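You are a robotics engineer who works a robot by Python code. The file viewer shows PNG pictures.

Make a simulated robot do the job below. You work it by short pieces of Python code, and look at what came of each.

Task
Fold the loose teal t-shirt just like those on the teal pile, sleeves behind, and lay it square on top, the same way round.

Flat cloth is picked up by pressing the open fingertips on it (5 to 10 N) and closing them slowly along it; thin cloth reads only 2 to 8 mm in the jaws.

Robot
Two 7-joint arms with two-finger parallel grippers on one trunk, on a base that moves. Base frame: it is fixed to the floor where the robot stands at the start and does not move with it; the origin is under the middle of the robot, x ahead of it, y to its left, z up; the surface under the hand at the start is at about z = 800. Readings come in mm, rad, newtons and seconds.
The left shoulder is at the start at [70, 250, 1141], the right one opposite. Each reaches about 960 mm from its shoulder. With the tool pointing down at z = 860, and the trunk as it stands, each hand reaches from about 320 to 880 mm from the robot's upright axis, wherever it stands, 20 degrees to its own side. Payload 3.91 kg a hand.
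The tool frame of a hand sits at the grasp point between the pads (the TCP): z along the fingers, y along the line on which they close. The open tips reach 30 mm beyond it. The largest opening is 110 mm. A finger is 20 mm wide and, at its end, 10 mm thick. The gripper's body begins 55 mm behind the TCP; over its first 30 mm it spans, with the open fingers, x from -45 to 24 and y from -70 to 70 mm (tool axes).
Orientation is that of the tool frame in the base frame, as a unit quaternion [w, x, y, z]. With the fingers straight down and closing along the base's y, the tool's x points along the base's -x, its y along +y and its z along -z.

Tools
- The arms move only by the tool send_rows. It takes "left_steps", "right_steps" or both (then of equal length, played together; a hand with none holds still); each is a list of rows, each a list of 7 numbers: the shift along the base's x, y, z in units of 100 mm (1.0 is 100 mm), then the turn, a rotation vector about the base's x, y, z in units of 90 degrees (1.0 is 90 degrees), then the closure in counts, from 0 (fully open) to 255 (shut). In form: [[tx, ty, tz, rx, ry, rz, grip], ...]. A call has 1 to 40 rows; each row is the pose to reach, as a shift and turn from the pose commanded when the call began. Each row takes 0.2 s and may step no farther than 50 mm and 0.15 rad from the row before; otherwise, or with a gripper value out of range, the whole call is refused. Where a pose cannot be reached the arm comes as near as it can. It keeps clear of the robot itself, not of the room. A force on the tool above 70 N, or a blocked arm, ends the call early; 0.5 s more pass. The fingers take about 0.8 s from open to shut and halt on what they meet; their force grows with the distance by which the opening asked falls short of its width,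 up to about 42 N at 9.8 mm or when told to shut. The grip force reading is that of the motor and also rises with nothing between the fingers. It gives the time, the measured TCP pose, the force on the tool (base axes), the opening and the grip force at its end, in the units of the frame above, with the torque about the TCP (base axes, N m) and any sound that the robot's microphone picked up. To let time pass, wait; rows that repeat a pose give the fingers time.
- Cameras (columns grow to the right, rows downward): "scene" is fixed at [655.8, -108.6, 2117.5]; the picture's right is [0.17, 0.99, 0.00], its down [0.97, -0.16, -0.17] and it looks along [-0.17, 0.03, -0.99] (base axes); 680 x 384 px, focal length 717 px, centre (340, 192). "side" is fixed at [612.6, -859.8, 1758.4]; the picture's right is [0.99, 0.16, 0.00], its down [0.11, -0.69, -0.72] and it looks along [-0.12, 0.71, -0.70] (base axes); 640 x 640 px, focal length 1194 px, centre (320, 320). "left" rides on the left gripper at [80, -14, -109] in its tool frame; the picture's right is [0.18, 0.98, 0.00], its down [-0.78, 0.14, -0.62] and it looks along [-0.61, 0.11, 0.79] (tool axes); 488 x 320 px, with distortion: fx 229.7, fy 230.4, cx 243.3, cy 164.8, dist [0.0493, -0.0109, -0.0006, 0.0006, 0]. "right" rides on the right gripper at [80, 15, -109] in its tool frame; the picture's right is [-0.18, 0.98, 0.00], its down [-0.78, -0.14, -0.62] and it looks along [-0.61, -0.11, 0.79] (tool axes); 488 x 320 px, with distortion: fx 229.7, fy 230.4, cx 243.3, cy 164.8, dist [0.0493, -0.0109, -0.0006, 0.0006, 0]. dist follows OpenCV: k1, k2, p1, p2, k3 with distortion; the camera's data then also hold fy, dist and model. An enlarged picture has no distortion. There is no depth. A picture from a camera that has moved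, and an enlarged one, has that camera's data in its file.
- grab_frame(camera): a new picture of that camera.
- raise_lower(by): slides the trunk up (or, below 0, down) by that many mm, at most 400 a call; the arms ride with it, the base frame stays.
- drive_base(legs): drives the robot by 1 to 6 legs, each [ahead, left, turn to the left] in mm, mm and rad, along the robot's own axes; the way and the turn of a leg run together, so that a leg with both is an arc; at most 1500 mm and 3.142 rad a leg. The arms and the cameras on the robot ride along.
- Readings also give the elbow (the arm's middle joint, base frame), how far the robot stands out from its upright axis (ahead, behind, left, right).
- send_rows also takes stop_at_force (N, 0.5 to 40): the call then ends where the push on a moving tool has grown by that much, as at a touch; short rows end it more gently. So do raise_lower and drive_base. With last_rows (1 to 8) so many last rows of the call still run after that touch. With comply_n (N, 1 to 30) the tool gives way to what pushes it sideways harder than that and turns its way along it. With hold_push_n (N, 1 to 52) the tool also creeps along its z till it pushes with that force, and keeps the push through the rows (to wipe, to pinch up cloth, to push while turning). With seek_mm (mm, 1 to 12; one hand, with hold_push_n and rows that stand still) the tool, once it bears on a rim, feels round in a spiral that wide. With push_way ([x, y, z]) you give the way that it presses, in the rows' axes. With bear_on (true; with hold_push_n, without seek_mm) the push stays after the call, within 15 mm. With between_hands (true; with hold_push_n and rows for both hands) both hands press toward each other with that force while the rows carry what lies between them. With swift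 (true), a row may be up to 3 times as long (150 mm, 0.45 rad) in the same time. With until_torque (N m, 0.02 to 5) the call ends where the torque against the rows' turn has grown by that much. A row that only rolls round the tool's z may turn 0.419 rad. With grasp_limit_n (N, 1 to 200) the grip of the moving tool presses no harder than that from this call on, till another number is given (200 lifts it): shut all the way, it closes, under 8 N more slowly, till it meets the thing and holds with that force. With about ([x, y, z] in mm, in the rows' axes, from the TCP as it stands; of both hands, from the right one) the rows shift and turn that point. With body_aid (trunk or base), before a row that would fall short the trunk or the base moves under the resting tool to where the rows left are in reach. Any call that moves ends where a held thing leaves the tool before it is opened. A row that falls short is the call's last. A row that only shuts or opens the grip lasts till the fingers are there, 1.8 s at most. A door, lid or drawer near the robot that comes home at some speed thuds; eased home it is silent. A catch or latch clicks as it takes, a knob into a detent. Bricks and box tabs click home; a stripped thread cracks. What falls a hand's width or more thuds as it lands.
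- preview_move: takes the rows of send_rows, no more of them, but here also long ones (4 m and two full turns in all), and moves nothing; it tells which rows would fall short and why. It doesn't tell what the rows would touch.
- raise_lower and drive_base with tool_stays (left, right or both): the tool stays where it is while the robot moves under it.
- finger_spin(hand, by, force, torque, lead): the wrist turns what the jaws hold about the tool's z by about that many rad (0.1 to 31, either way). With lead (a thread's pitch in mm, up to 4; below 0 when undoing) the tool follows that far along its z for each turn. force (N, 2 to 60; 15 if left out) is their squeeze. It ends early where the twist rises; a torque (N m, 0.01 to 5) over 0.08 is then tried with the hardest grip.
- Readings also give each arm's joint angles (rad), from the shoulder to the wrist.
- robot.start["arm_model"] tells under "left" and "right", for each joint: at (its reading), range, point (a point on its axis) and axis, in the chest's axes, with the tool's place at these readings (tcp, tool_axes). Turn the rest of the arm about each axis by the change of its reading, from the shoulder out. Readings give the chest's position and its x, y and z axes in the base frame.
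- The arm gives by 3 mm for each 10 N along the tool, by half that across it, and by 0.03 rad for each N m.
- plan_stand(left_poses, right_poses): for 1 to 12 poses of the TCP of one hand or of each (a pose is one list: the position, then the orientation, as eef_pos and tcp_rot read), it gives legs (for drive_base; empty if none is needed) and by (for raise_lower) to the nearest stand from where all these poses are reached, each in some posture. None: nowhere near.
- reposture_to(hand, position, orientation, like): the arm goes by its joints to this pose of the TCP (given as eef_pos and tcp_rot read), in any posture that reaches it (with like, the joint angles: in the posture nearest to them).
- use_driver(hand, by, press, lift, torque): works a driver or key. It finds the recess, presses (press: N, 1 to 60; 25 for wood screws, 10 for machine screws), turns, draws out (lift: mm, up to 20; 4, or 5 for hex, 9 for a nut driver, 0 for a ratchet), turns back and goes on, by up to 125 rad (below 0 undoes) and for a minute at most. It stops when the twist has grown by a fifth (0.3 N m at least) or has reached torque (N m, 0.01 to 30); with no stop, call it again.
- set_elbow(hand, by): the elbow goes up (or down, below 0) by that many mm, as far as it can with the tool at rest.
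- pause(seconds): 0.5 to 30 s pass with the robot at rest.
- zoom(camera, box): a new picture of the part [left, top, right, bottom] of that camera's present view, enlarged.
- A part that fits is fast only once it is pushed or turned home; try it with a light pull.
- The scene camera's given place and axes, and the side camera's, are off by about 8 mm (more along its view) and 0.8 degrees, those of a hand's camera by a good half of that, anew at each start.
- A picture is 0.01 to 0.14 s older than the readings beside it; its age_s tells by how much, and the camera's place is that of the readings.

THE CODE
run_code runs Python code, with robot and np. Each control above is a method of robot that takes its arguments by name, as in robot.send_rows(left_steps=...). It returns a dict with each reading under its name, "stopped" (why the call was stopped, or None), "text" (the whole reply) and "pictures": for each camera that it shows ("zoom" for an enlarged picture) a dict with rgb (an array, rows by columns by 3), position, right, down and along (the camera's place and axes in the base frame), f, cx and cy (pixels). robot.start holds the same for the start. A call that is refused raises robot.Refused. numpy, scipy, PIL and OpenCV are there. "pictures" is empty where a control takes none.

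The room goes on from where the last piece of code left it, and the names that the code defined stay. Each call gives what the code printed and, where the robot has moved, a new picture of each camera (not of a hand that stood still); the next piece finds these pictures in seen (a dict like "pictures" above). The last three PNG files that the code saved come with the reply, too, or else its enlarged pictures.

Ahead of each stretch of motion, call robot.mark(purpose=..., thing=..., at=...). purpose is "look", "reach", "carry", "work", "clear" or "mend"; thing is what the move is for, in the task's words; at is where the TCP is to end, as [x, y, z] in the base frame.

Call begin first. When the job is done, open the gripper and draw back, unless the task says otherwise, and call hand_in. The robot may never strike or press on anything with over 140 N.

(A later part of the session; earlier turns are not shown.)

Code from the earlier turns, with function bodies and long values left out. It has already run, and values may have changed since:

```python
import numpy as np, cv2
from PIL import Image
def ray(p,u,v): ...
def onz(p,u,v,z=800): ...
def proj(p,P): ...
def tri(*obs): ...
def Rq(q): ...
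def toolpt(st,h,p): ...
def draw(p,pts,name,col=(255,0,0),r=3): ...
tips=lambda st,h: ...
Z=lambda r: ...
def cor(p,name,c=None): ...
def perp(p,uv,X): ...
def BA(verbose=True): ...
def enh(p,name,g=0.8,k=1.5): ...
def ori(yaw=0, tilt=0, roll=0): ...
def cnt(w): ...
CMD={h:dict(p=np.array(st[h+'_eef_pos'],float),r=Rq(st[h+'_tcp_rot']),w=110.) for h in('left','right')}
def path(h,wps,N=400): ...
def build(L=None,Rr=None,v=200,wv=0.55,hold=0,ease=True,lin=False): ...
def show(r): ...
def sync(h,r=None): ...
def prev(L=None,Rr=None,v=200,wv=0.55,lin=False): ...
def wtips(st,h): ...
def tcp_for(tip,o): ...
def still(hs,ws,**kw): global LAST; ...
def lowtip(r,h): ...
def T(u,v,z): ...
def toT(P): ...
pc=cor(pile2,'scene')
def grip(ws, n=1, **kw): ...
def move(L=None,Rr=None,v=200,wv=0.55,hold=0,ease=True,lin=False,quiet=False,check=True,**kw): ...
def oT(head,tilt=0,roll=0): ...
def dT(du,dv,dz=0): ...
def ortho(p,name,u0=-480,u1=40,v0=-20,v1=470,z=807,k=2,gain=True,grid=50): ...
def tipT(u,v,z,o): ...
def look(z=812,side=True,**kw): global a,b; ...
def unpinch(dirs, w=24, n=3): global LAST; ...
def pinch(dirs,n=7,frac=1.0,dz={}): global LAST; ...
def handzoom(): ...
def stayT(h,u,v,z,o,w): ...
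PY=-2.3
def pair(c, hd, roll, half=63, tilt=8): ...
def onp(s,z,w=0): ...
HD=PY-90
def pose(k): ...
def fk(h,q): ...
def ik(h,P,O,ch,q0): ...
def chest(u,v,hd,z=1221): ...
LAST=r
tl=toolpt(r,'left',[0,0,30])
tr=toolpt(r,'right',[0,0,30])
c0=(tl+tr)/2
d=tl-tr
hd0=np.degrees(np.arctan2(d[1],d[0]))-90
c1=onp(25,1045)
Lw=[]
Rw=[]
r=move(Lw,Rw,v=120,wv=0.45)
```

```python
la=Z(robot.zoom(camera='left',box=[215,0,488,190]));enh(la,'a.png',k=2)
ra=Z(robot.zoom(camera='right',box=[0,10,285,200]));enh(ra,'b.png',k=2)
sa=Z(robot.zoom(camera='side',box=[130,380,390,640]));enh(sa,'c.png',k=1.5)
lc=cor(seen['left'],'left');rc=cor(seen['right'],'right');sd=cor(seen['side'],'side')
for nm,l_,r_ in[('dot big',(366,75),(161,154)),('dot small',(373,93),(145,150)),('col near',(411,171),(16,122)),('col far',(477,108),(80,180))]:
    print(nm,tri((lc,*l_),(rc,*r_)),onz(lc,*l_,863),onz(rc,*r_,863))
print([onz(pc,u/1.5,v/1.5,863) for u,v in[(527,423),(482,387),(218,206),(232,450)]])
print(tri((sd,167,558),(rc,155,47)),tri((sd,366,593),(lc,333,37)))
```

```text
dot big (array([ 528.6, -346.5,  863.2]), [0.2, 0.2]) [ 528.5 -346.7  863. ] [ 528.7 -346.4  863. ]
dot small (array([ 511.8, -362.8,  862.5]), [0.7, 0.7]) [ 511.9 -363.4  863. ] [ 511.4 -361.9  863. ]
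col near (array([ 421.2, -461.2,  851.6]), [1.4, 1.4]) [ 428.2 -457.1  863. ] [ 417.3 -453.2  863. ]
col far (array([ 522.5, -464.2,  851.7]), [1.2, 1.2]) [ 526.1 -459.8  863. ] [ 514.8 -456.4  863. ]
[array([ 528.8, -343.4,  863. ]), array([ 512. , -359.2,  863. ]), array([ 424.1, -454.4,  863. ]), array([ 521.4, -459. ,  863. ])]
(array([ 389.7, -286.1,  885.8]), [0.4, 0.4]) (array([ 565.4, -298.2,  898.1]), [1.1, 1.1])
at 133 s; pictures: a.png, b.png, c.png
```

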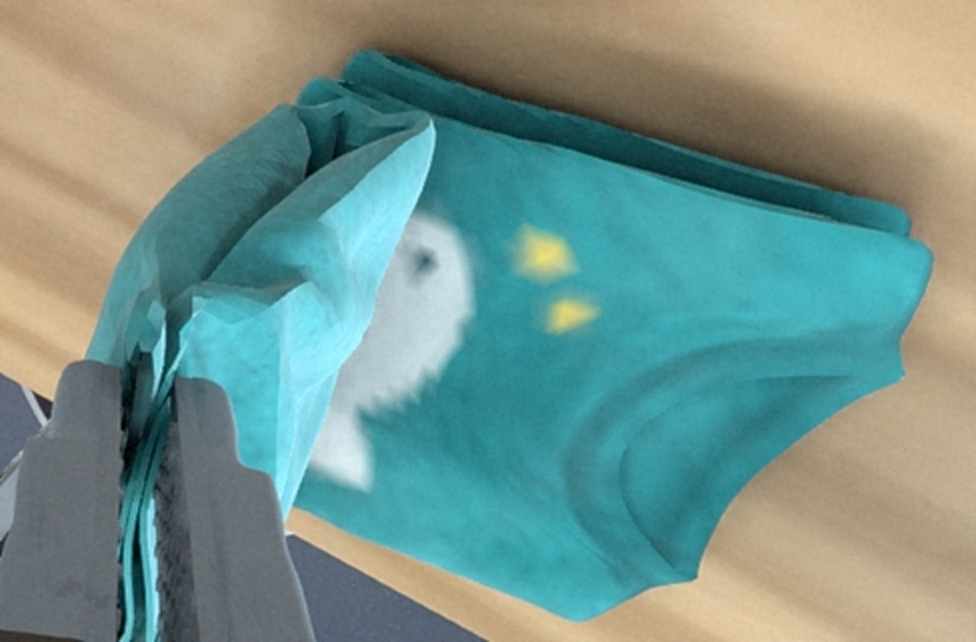

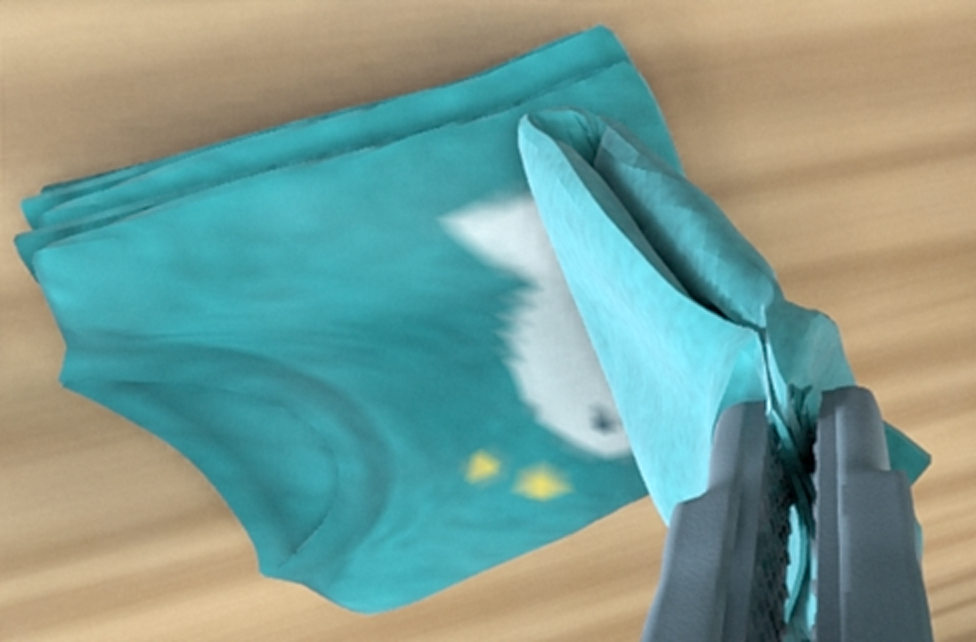

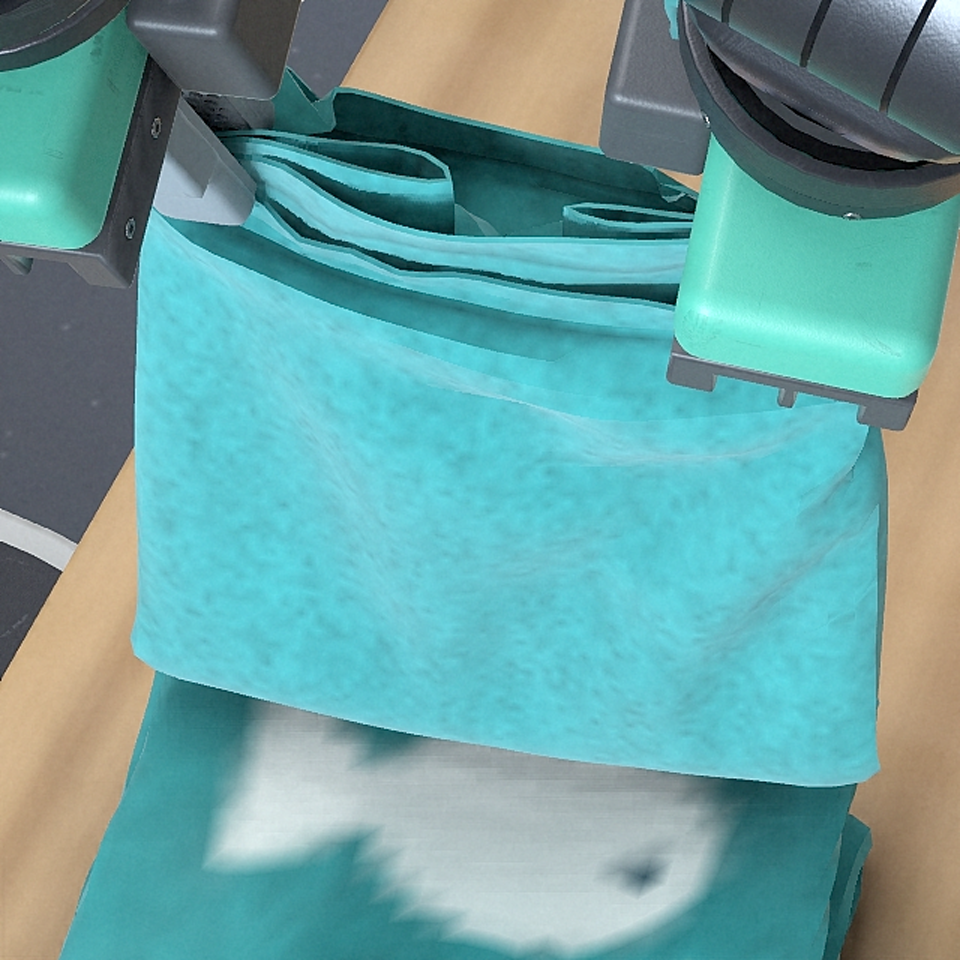

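```python
Lw=[];Rw=[]
for s,z,ro in[(-17,1036,-22),(-12,1022,-22),(32,1015,-25),(81,994,-30),(120,960,-34)]:
    l_,r_=pair(onp(s,z,-0.5),HD,ro);Lw.append(l_);Rw.append(r_)
robot.mark(purpose='carry',thing='folded teal t-shirt onto the teal pile',at=list(pair(onp(163,882),HD,-38)[0][0]))
r=move(Lw[:2],Rw[:2],v=60,quiet=True)
r=move(Lw[2:],Rw[2:],v=70)
la=Z(robot.zoom(camera='left',box=[150,0,488,220]));enh(la,'a.png',k=2)
ra=Z(robot.zoom(camera='right',box=[20,0,358,220]));enh(ra,'b.png',k=2)
sa=Z(robot.zoom(camera='scene',box=[80,165,300,300]));enh(sa,'c.png',k=1.5)
```

```text
left [ 540.1 -379.2  984.4] dp [-0.   1.  -0.2] dr 0.003 F [-1.5  0.7  0.2] w 8.0 g 4.2 elb [ 616.1 -132.8 1254.2]
right [ 405.7 -374.5  984.8] dp [-0.2  0.3  0.2] dr 0.003 F [0.4 0.  0.2] w 7.3 g 33.2 elb [ 118.1 -740.1 1195.2]
t 138.9 stopped None
at 139 s; pictures: scene, right, left, side, a.png, b.png, c.png
```

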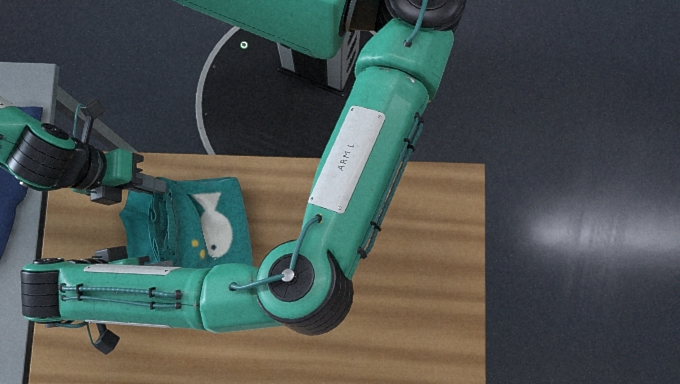

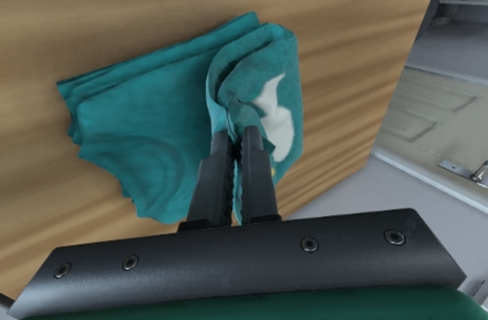

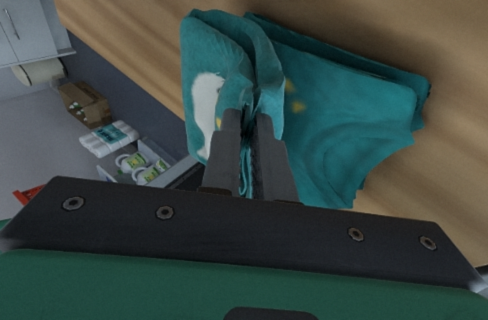

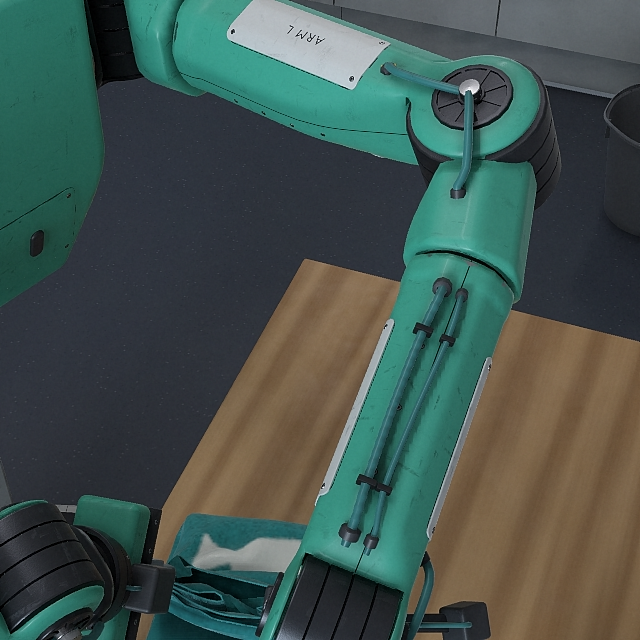

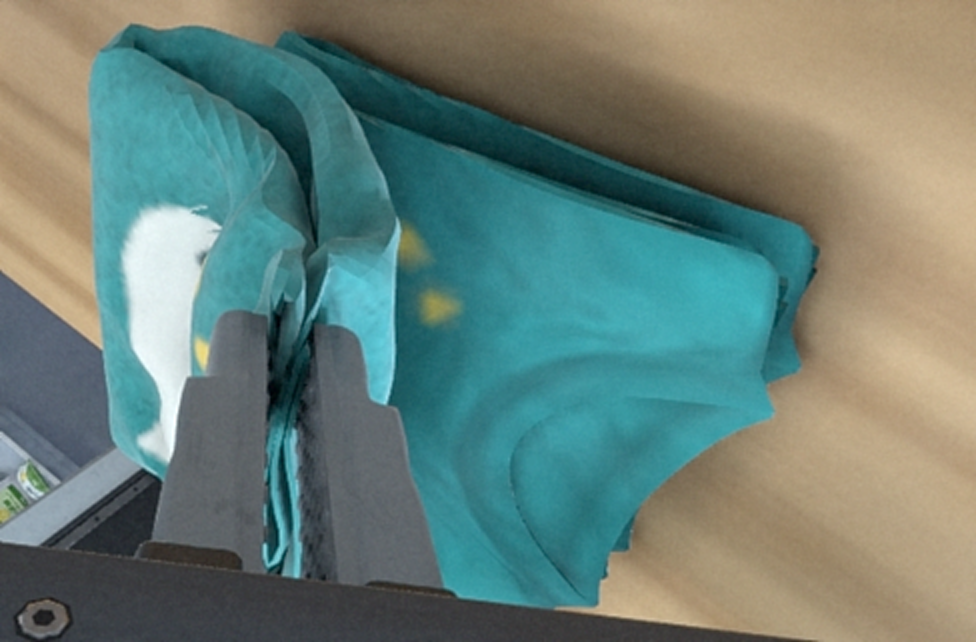

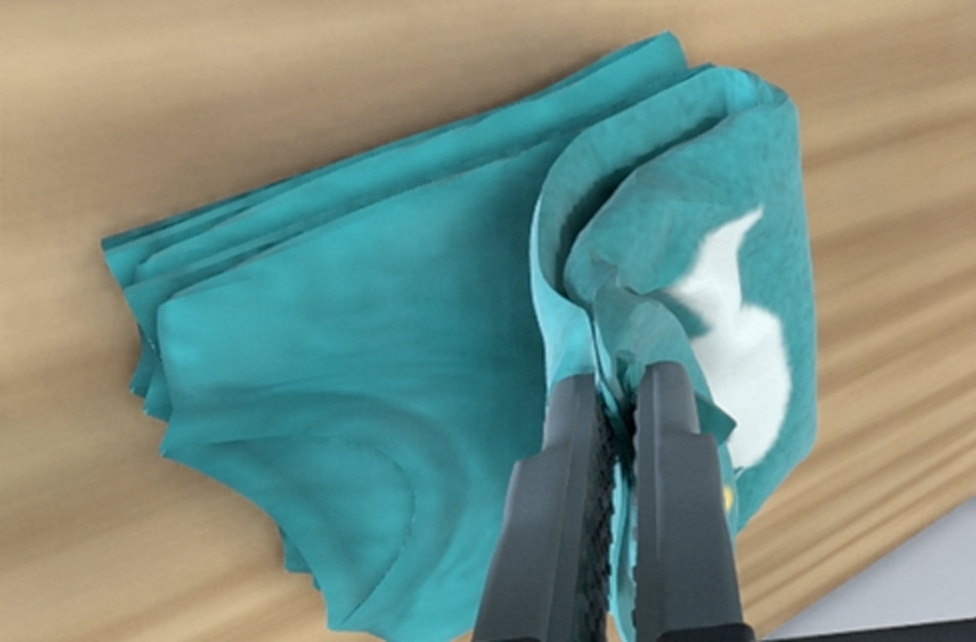

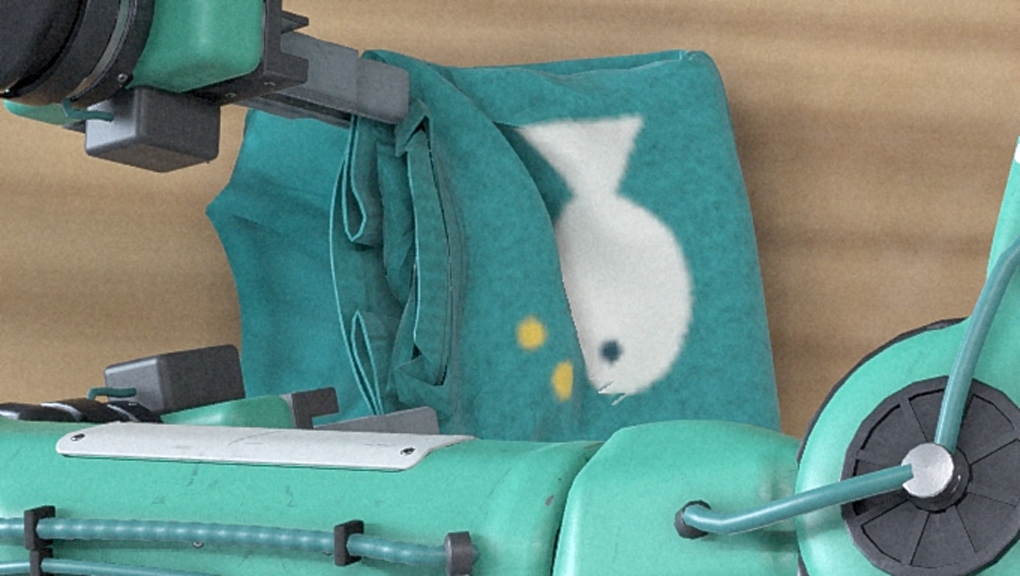

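```python
Lw=[];Rw=[]
for s,z,ro in[(148,922,-37),(163,886,-39)]:
    l_,r_=pair(onp(s,z,-0.5),HD,ro);Lw.append(l_);Rw.append(r_)
r=move(Lw,Rw,v=60)
def orthoB(p,name,z=880,x0=340,x1=620,y0=-520,y1=-180,k=3,outline=True):
    xs=np.arange(x0,x1,1/k);ys=np.arange(y0,y1,1/k);Y,X=np.meshgrid(ys,xs)
    P=np.stack([X.ravel(),Y.ravel(),np.full(X.size,z)],1);uv=proj(p,P).astype(np.float32)
    im=cv2.remap(p['rgb'],uv[:,0].reshape(X.shape),uv[:,1].reshape(X.shape),cv2.INTER_CUBIC)
    hi=np.percentile(im[...,1],99.5)*1.1;im=np.ascontiguousarray((np.clip(im/hi,0,1)**0.85*255).astype(np.uint8))
    if outline:
        o=[(384,-433),(424,-457),(521,-462),(559,-438),(561.5,-249),(484,-238),(393,-239)]
        cv2.polylines(im,[np.array([[(y-y0)*k,(x-x0)*k] for x,y in o],np.int32)],True,(255,0,0),1)
    Image.fromarray(im).save(name)
sa=Z(robot.zoom(camera='scene',box=[70,160,310,305]));orthoB(cor(sa,'scene'),'c.png')
la=Z(robot.zoom(camera='left',box=[40,0,378,220]));enh(la,'a.png',k=2)
ra=Z(robot.zoom(camera='right',box=[120,0,458,220]));enh(ra,'b.png',k=2)
```

```text
left [ 538.  -424.6  909.2] dp [-0.3  0.6  0.1] dr 0.003 F [-1.7  0.5  1. ] w 8.0 g 5.1 elb [ 570.9 -195.  1194. ]
right [ 403.7 -419.3  909.3] dp [-0.4  0.5  0.2] dr 0.002 F [ 0.5 -0.2  1.3] w 7.0 g 33.0 elb [  79.  -742.8 1149.1]
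t 141.4 stopped None
at 142 s; pictures: scene, right, left, side, c.png, a.png, b.png
```

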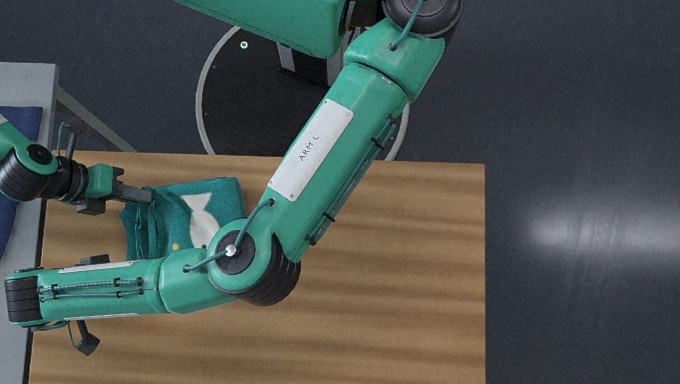

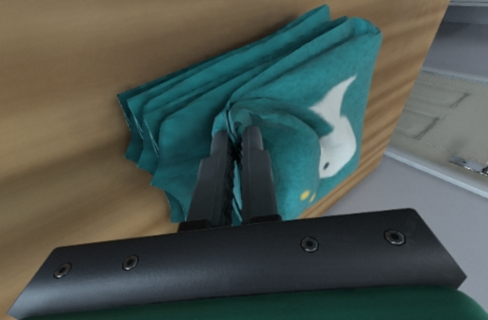

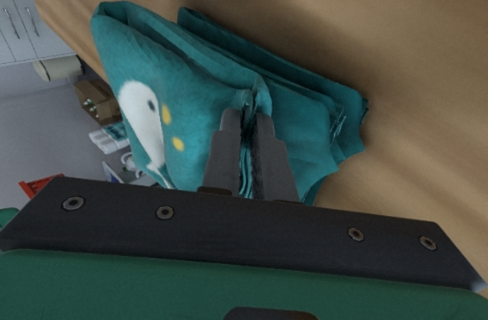

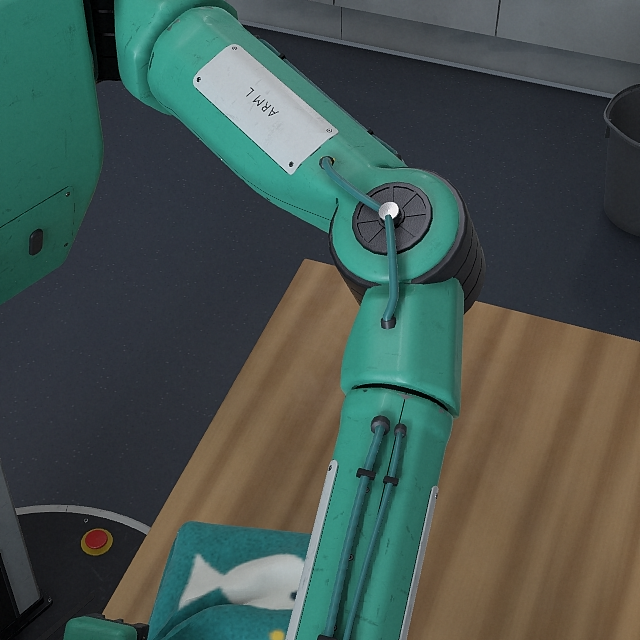

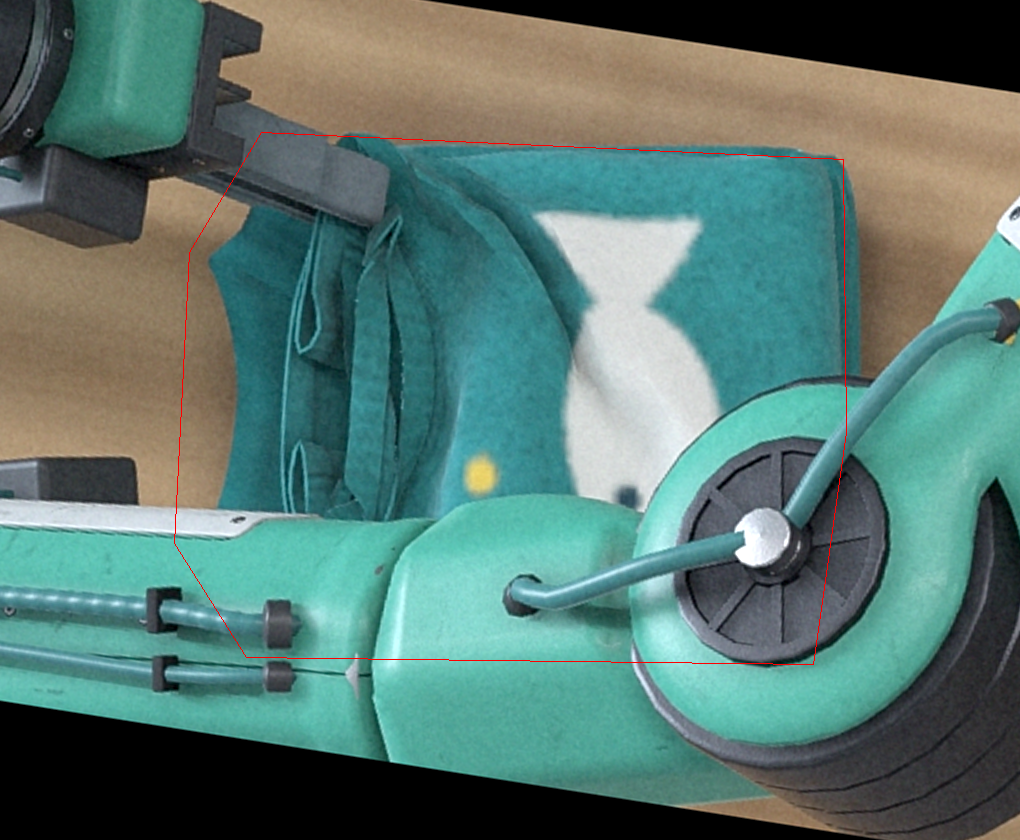

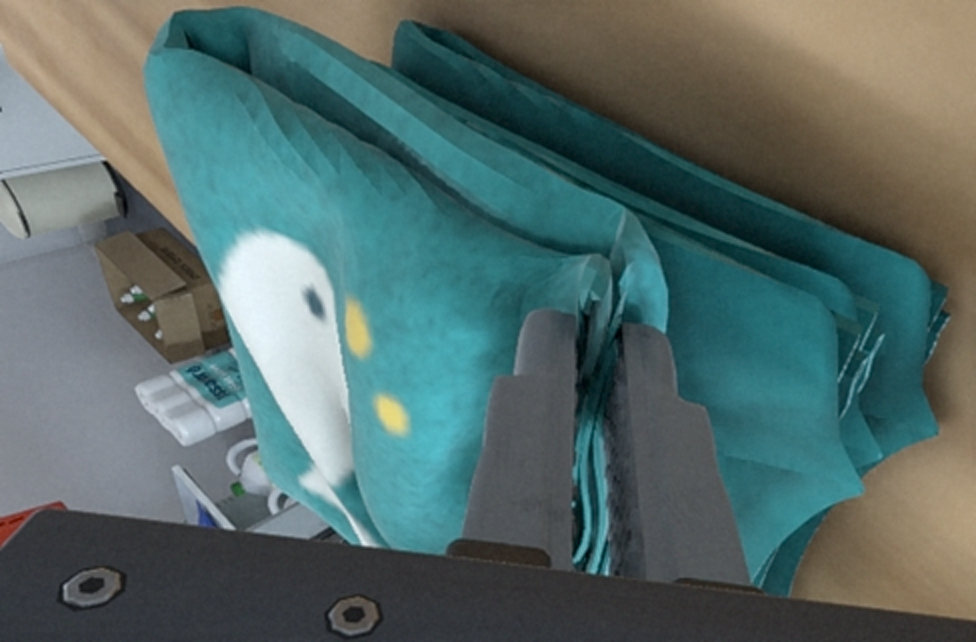

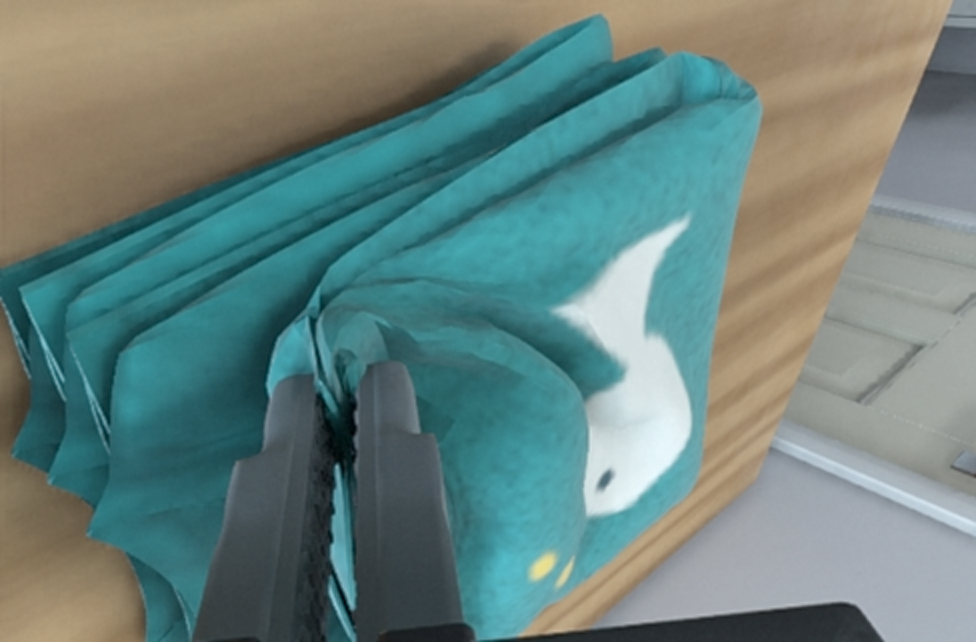

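```python
CMD['left']['w']=CMD['right']['w']=7
Lw=[];Rw=[]
for s,z,ro,w in[(180,900,-39,50),(232,907,-36,50),(245,990,-20,50)]:
    l_,r_=pair(onp(s,z,-0.5),HD,ro);Lw.append(l_+(w,));Rw.append(r_+(w,))
p=prev(Lw,Rw)
if 'every row' in p['text']:
    robot.mark(purpose='clear',thing='folded teal t-shirt',at=list(Lw[-1][0]))
    r=move(Lw[:1],Rw[:1],v=25,ease=False,quiet=True)
    r=move(Lw[1:],Rw[1:],v=70)
    sa=Z(robot.zoom(camera='scene',box=[70,160,310,305]));orthoB(cor(sa,'scene'),'c.png')
    la=Z(robot.zoom(camera='left',box=[40,0,378,220]));enh(la,'a.png',k=2)
    ra=Z(robot.zoom(camera='right',box=[120,0,458,220]));enh(ra,'b.png',k=2)
```

```text
7 rows: every row is in reach
left [ 535.3 -498.5 1018. ] dp [-0.1  0.1  0.1] dr 0.003 F [-0.3  0.2  0.3] w 50.0 g 0.0 elb [ 570.1 -194.1 1256.8]
right [ 400.6 -493.2 1017.7] dp [-0.5  0.  -0.2] dr 0.005 F [-0.2  0.2  0.3] w 50.0 g 0.0 elb [  57.9 -752.2 1229.1]
t 146.1 stopped None
at 146 s; pictures: scene, right, left, side, c.png, a.png, b.png
```

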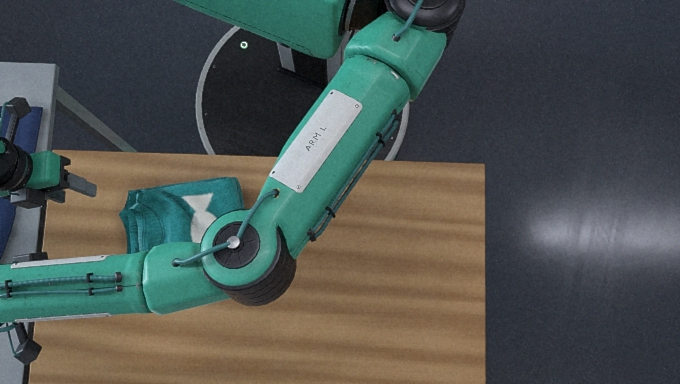

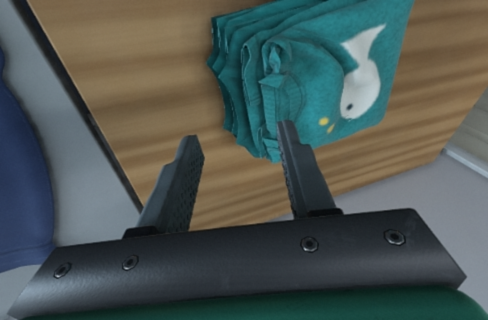

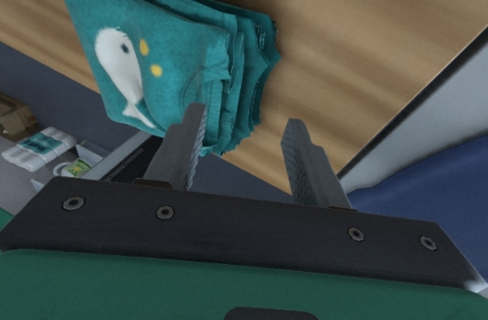

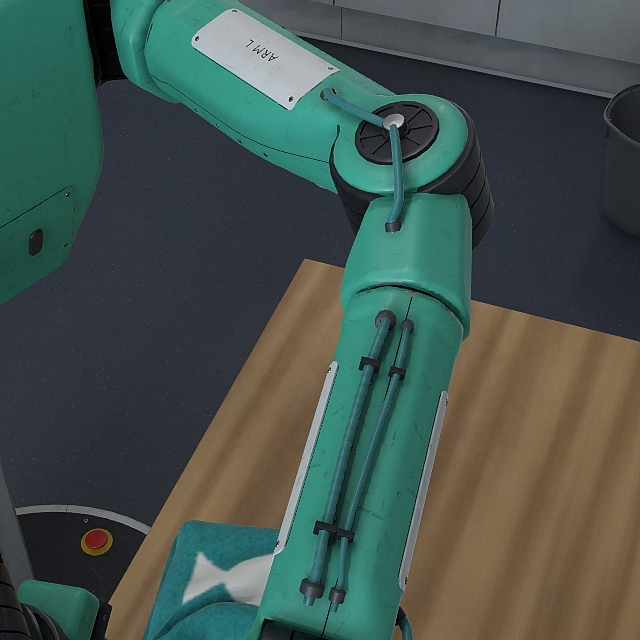

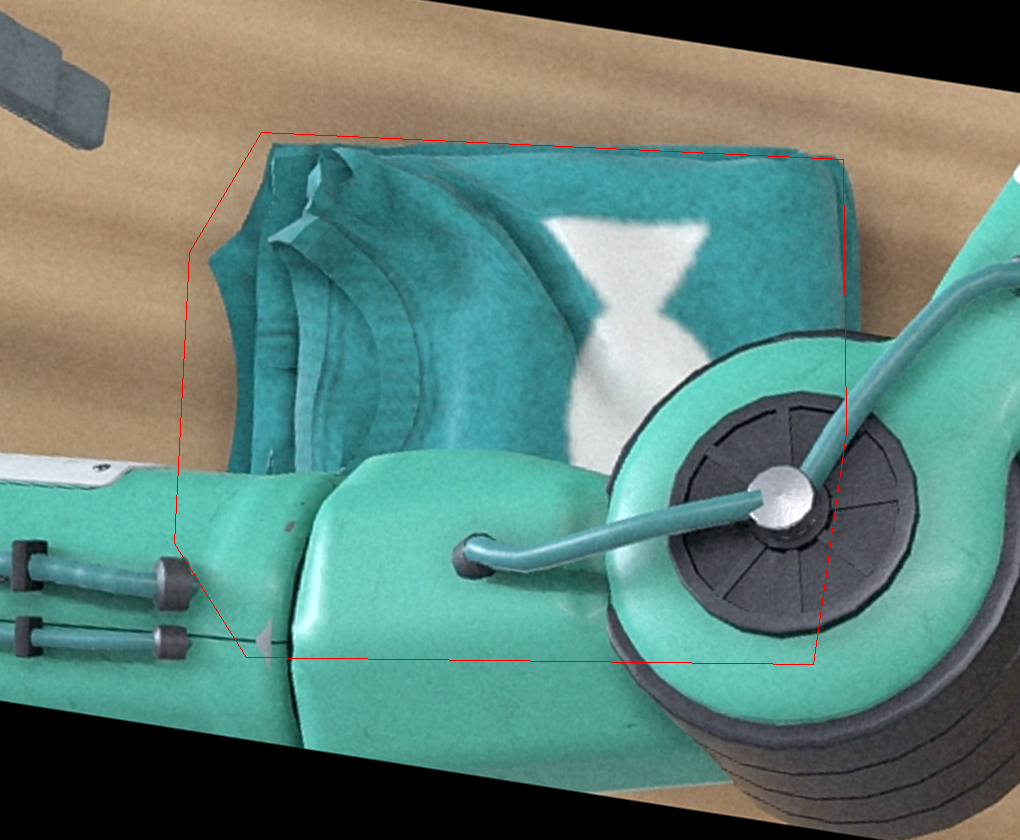

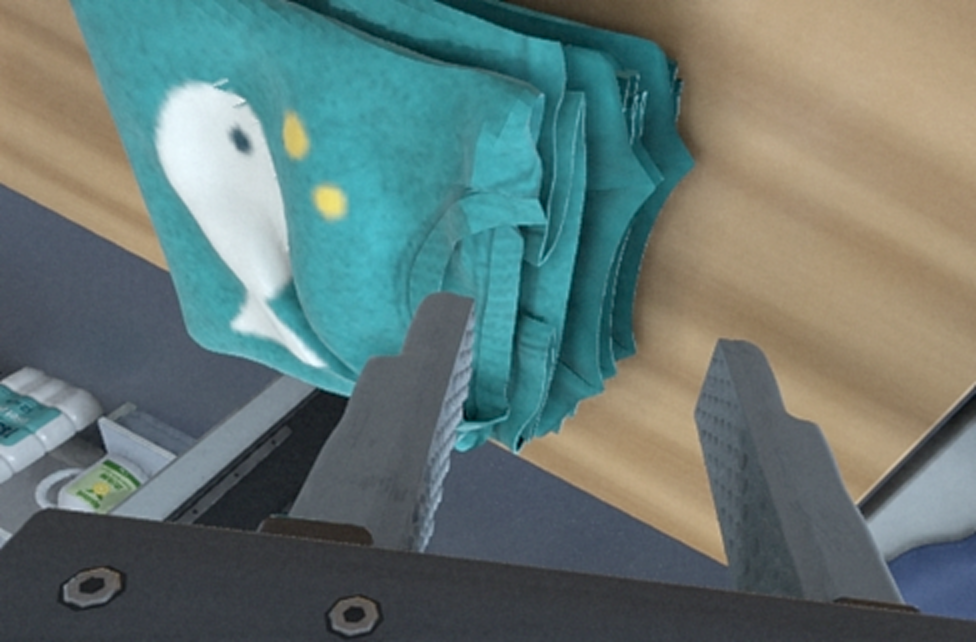

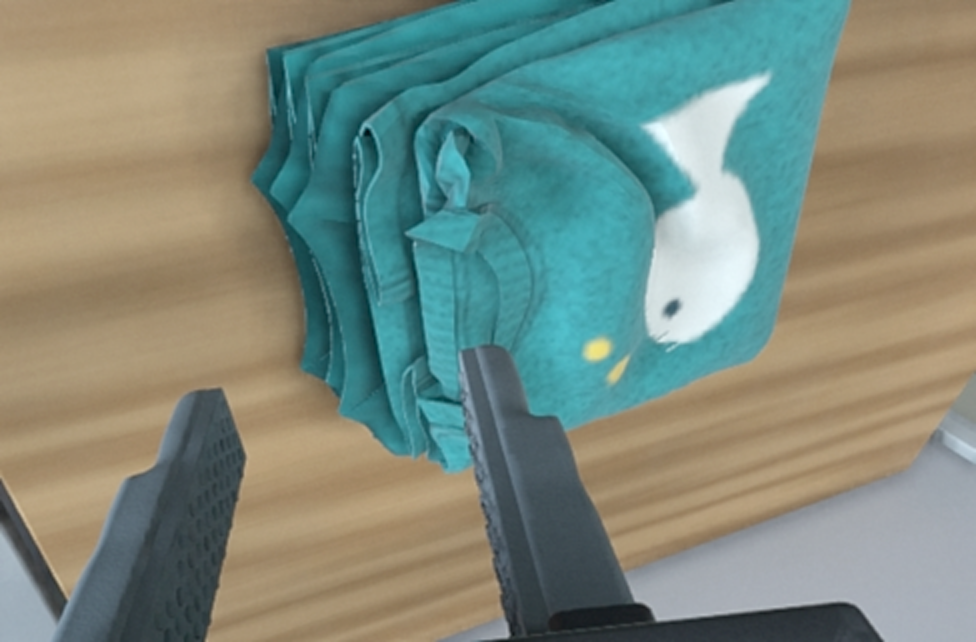

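```python
la=Z(robot.zoom(camera='left',box=[130,5,330,160]));enh(la,'a.png',k=2.4)
ra=Z(robot.zoom(camera='right',box=[175,15,375,170]));enh(ra,'b.png',k=2.4)
sa=Z(robot.zoom(camera='scene',box=[105,178,225,256]));enh(sa,'c.png',k=1.6)
```

```text
at 146 s; pictures: a.png, b.png, c.png
```

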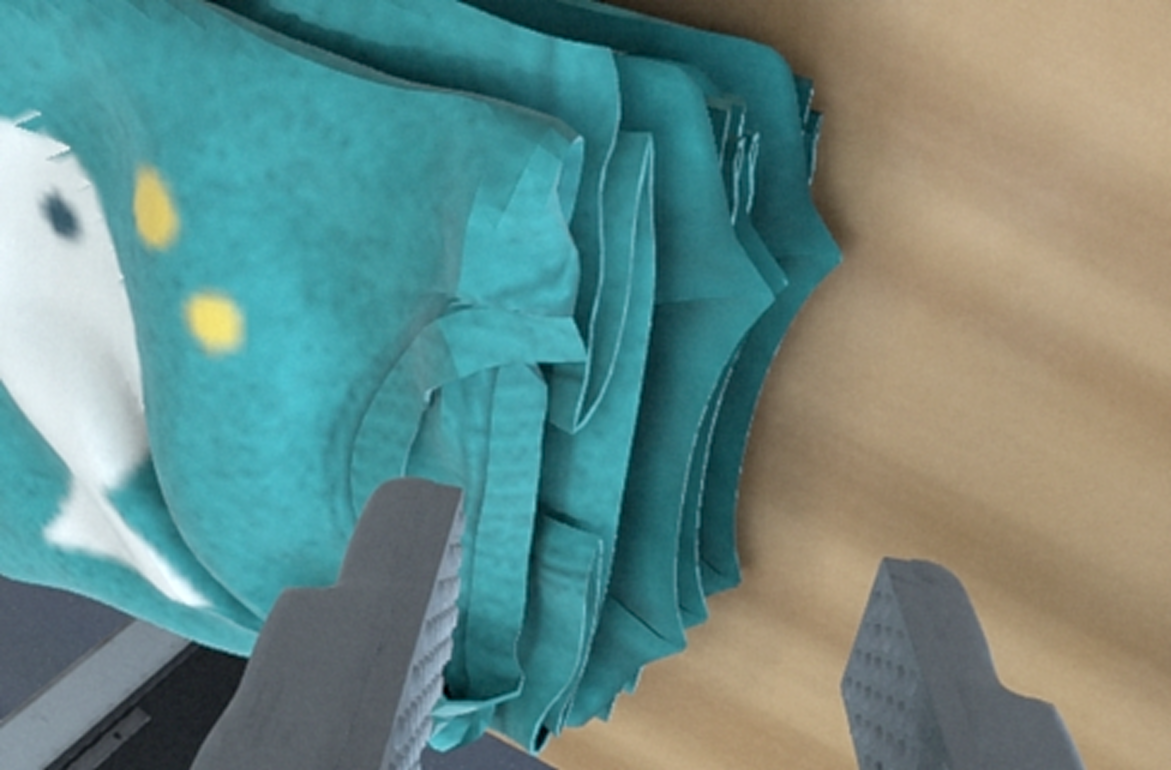

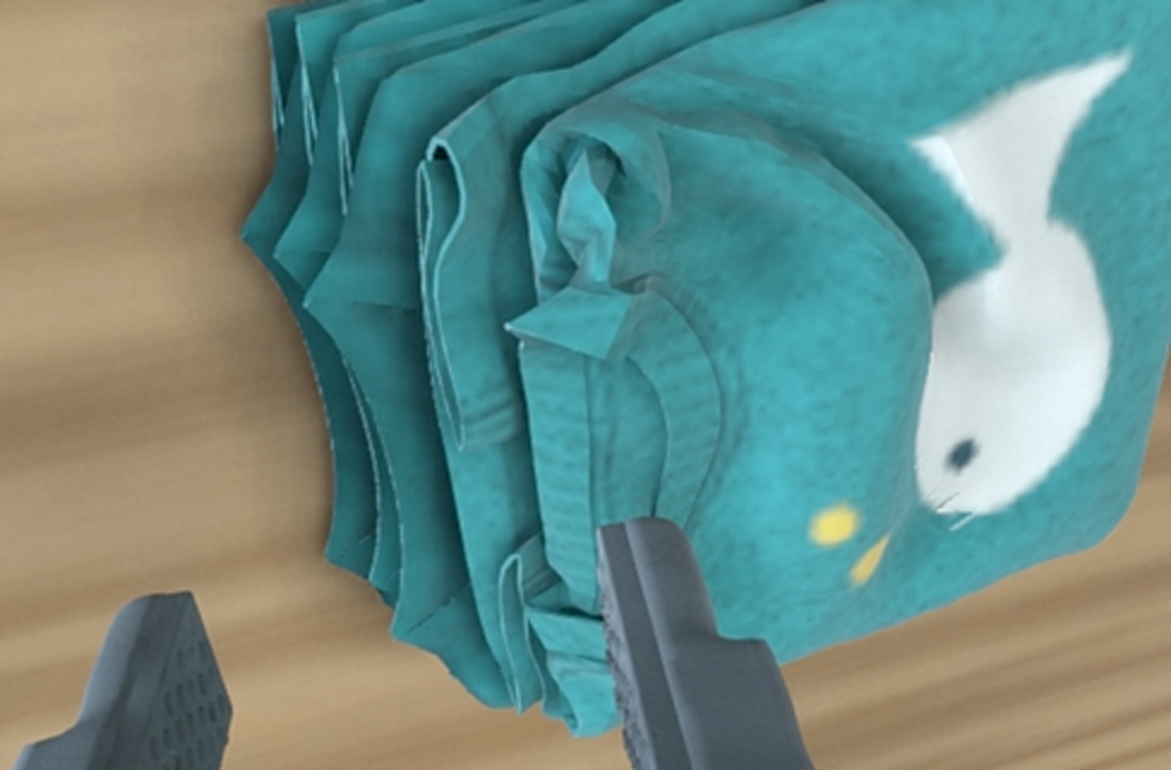

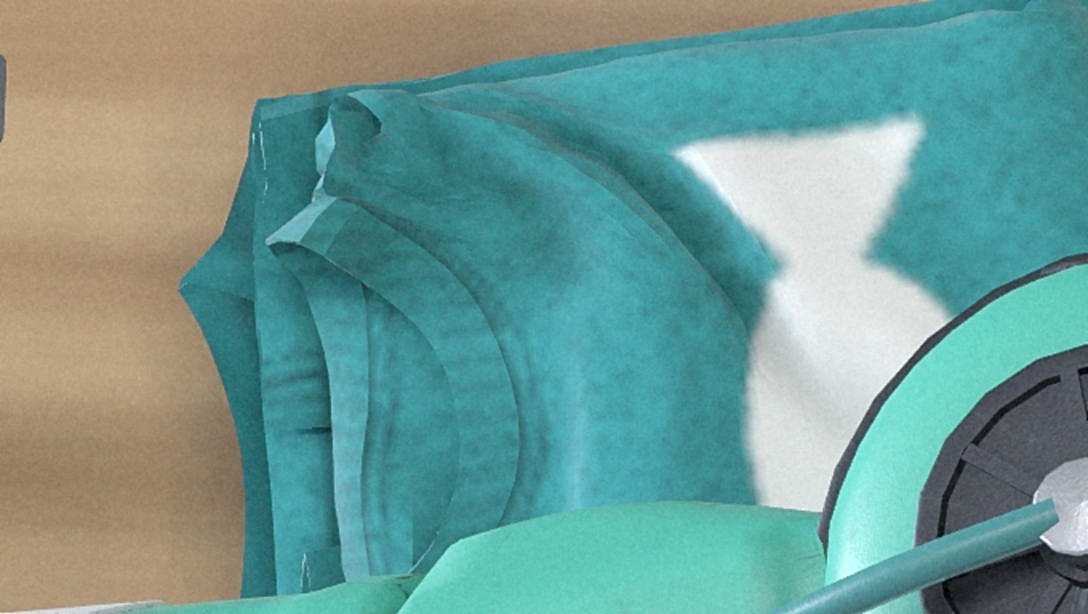

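```python
LA,RA,SA=cor(la,'left'),cor(ra,'right'),cor(sa,'scene')
def t3(l=None,r_=None,s=None):
    ob=[]
    if l: ob.append((LA,l[0]/2.4,l[1]/2.4))
    if r_: ob.append((RA,r_[0]/2.4,r_[1]/2.4))
    if s: ob.append((SA,s[0]/1.6,s[1]/1.6))
    return tri(*ob)
for nm,args in dict(col_near=((520,692),(506,327),(267,243)),col_far=((585,360),(526,610),None),hps_near=((440,708),(600,285),(322,198)),sh_near_top=((440,750),(590,150),(332,110)),sh_near_corner=(None,(560,120),(352,92)),
  sh_far=((580,140),(578,735),None),hem_near=((538,752),(438,140),(262,105)),hem_far=((652,135),(520,712),None),hemflap_near=((602,540),(462,448),None),hemflap_far=((578,430),(512,558),None),
  pile_col_near=((685,650),(305,303),(180,290)),pile_col_far=((775,297),(390,635),None),dot=((215,322),(835,525),None),eye=((60,215),(962,455),None),tail1=((207,604),(910,143),(676,152)),tail2=((45,535),(1130,52),(920,117))).items():
    print(nm,t3(*args))
```

```text
col_near (array([ 421.9, -429.5,  897.7]), [3.9, 1.1, 4.1])
col_far (array([ 504.6, -435.3,  886.3]), [0.9, 0.9])
hps_near (array([ 416. , -413. ,  907.9]), [3.0, 0.8, 3.2])
sh_near_top (array([ 394.7, -409.8,  901.6]), [3.3, 0.4, 3.4])
sh_near_corner (array([ 392.1, -407.3,  886.9]), [1.5, 1.5])
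sh_far (array([ 548.3, -431.4,  893.5]), [2.2, 2.2])
hem_near (array([ 388.8, -430.9,  883.5]), [3.4, 1.4, 3.8])
hem_far (array([ 547.6, -440.7,  877.5]), [1.0, 1.0])
hemflap_near (array([ 457.4, -440.8,  878.4]), [1.5, 1.5])
hemflap_far (array([ 488. , -435.4,  885.4]), [0.5, 0.5])
pile_col_near (array([ 421.1, -460.5,  857.4]), [4.3, 0.6, 4.4])
pile_col_far (array([ 517.7, -466.8,  858.8]), [0.9, 0.9])
dot (array([ 499.2, -360.1,  909.2]), [0.7, 0.7])
eye (array([ 505.8, -313.6,  897.8]), [0.4, 0.4])
tail1 (array([ 416. , -338.2,  900.8]), [4.1, 1.7, 4.0])
tail2 (array([ 416.5, -284.2,  898.9]), [3.7, 1.5, 3.2])
at 146 s; pictures: none, as the robot has not moved
```

```python
oR=ori(PY,0,39)
print(oR.apply([0,0,1]))
g=np.array([415.,-409,898])
robot.mark(purpose='mend',thing='collar of the folded teal t-shirt (draw the chest pleat out)',at=list(tcp_for(g,oR)))
Lw=[((560,-400,1070),ori(165,8,-10)),((590,-200,1090),ori(190,5,0)),((600,30,1080),ori(230,0,0))]
Rw=[(tcp_for(g+[-3,-62,50],oR),ori(PY,3,33),40),(tcp_for(g+[0,-34,14],oR),oR,36),(tcp_for(g+[0,-22,6],oR),oR,36)]
p=prev(Lw,Rw)
if 'every row' in p['text']:
    r=move(Lw,Rw,v=200)
    r=move(None,[(tcp_for(g,oR),)],v=40)
    sa=Z(robot.zoom(camera='scene',box=[70,160,310,305]));orthoB(cor(sa,'scene'),'c.png',z=890)
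    ra=Z(robot.zoom(camera='right',box=[120,30,400,220]));enh(ra,'b.png',k=2)
```

```text
[ 0.   0.6 -0.8]
17 rows: every row is in reach
left [ 599.4   31.  1080. ] dp [-0.6  1.   0. ] dr 0.004 F [-0.2  0.2  0.1] w 50.0 g 0.0 elb [ 516.   392.2 1230.9]
right [ 413.4 -449.3  927.1] dp [-0.8  0.6 -0.2] dr 0.002 F [-1.   0.2  0.2] w 37.1 g 0.0 elb [  90.1 -743.  1158.1]
t 150.6 stopped None
left [ 599.9   30.3 1080.1] dp [-0.1  0.3  0.1] dr 0.004 F [-0.1  0.3  0.4] w 50.0 g 0.0 elb [ 516.1  391.1 1231.1]
right [ 413.2 -427.6  921.4] dp [-1.   0.3  0.1] dr 0.002 F [-0.9 -0.1  0. ] w 37.1 g 0.0 elb [ 101.1 -740.1 1152.8]
t 152.1 stopped None
at 152 s; pictures: scene, right, left, side, c.png, b.png
```

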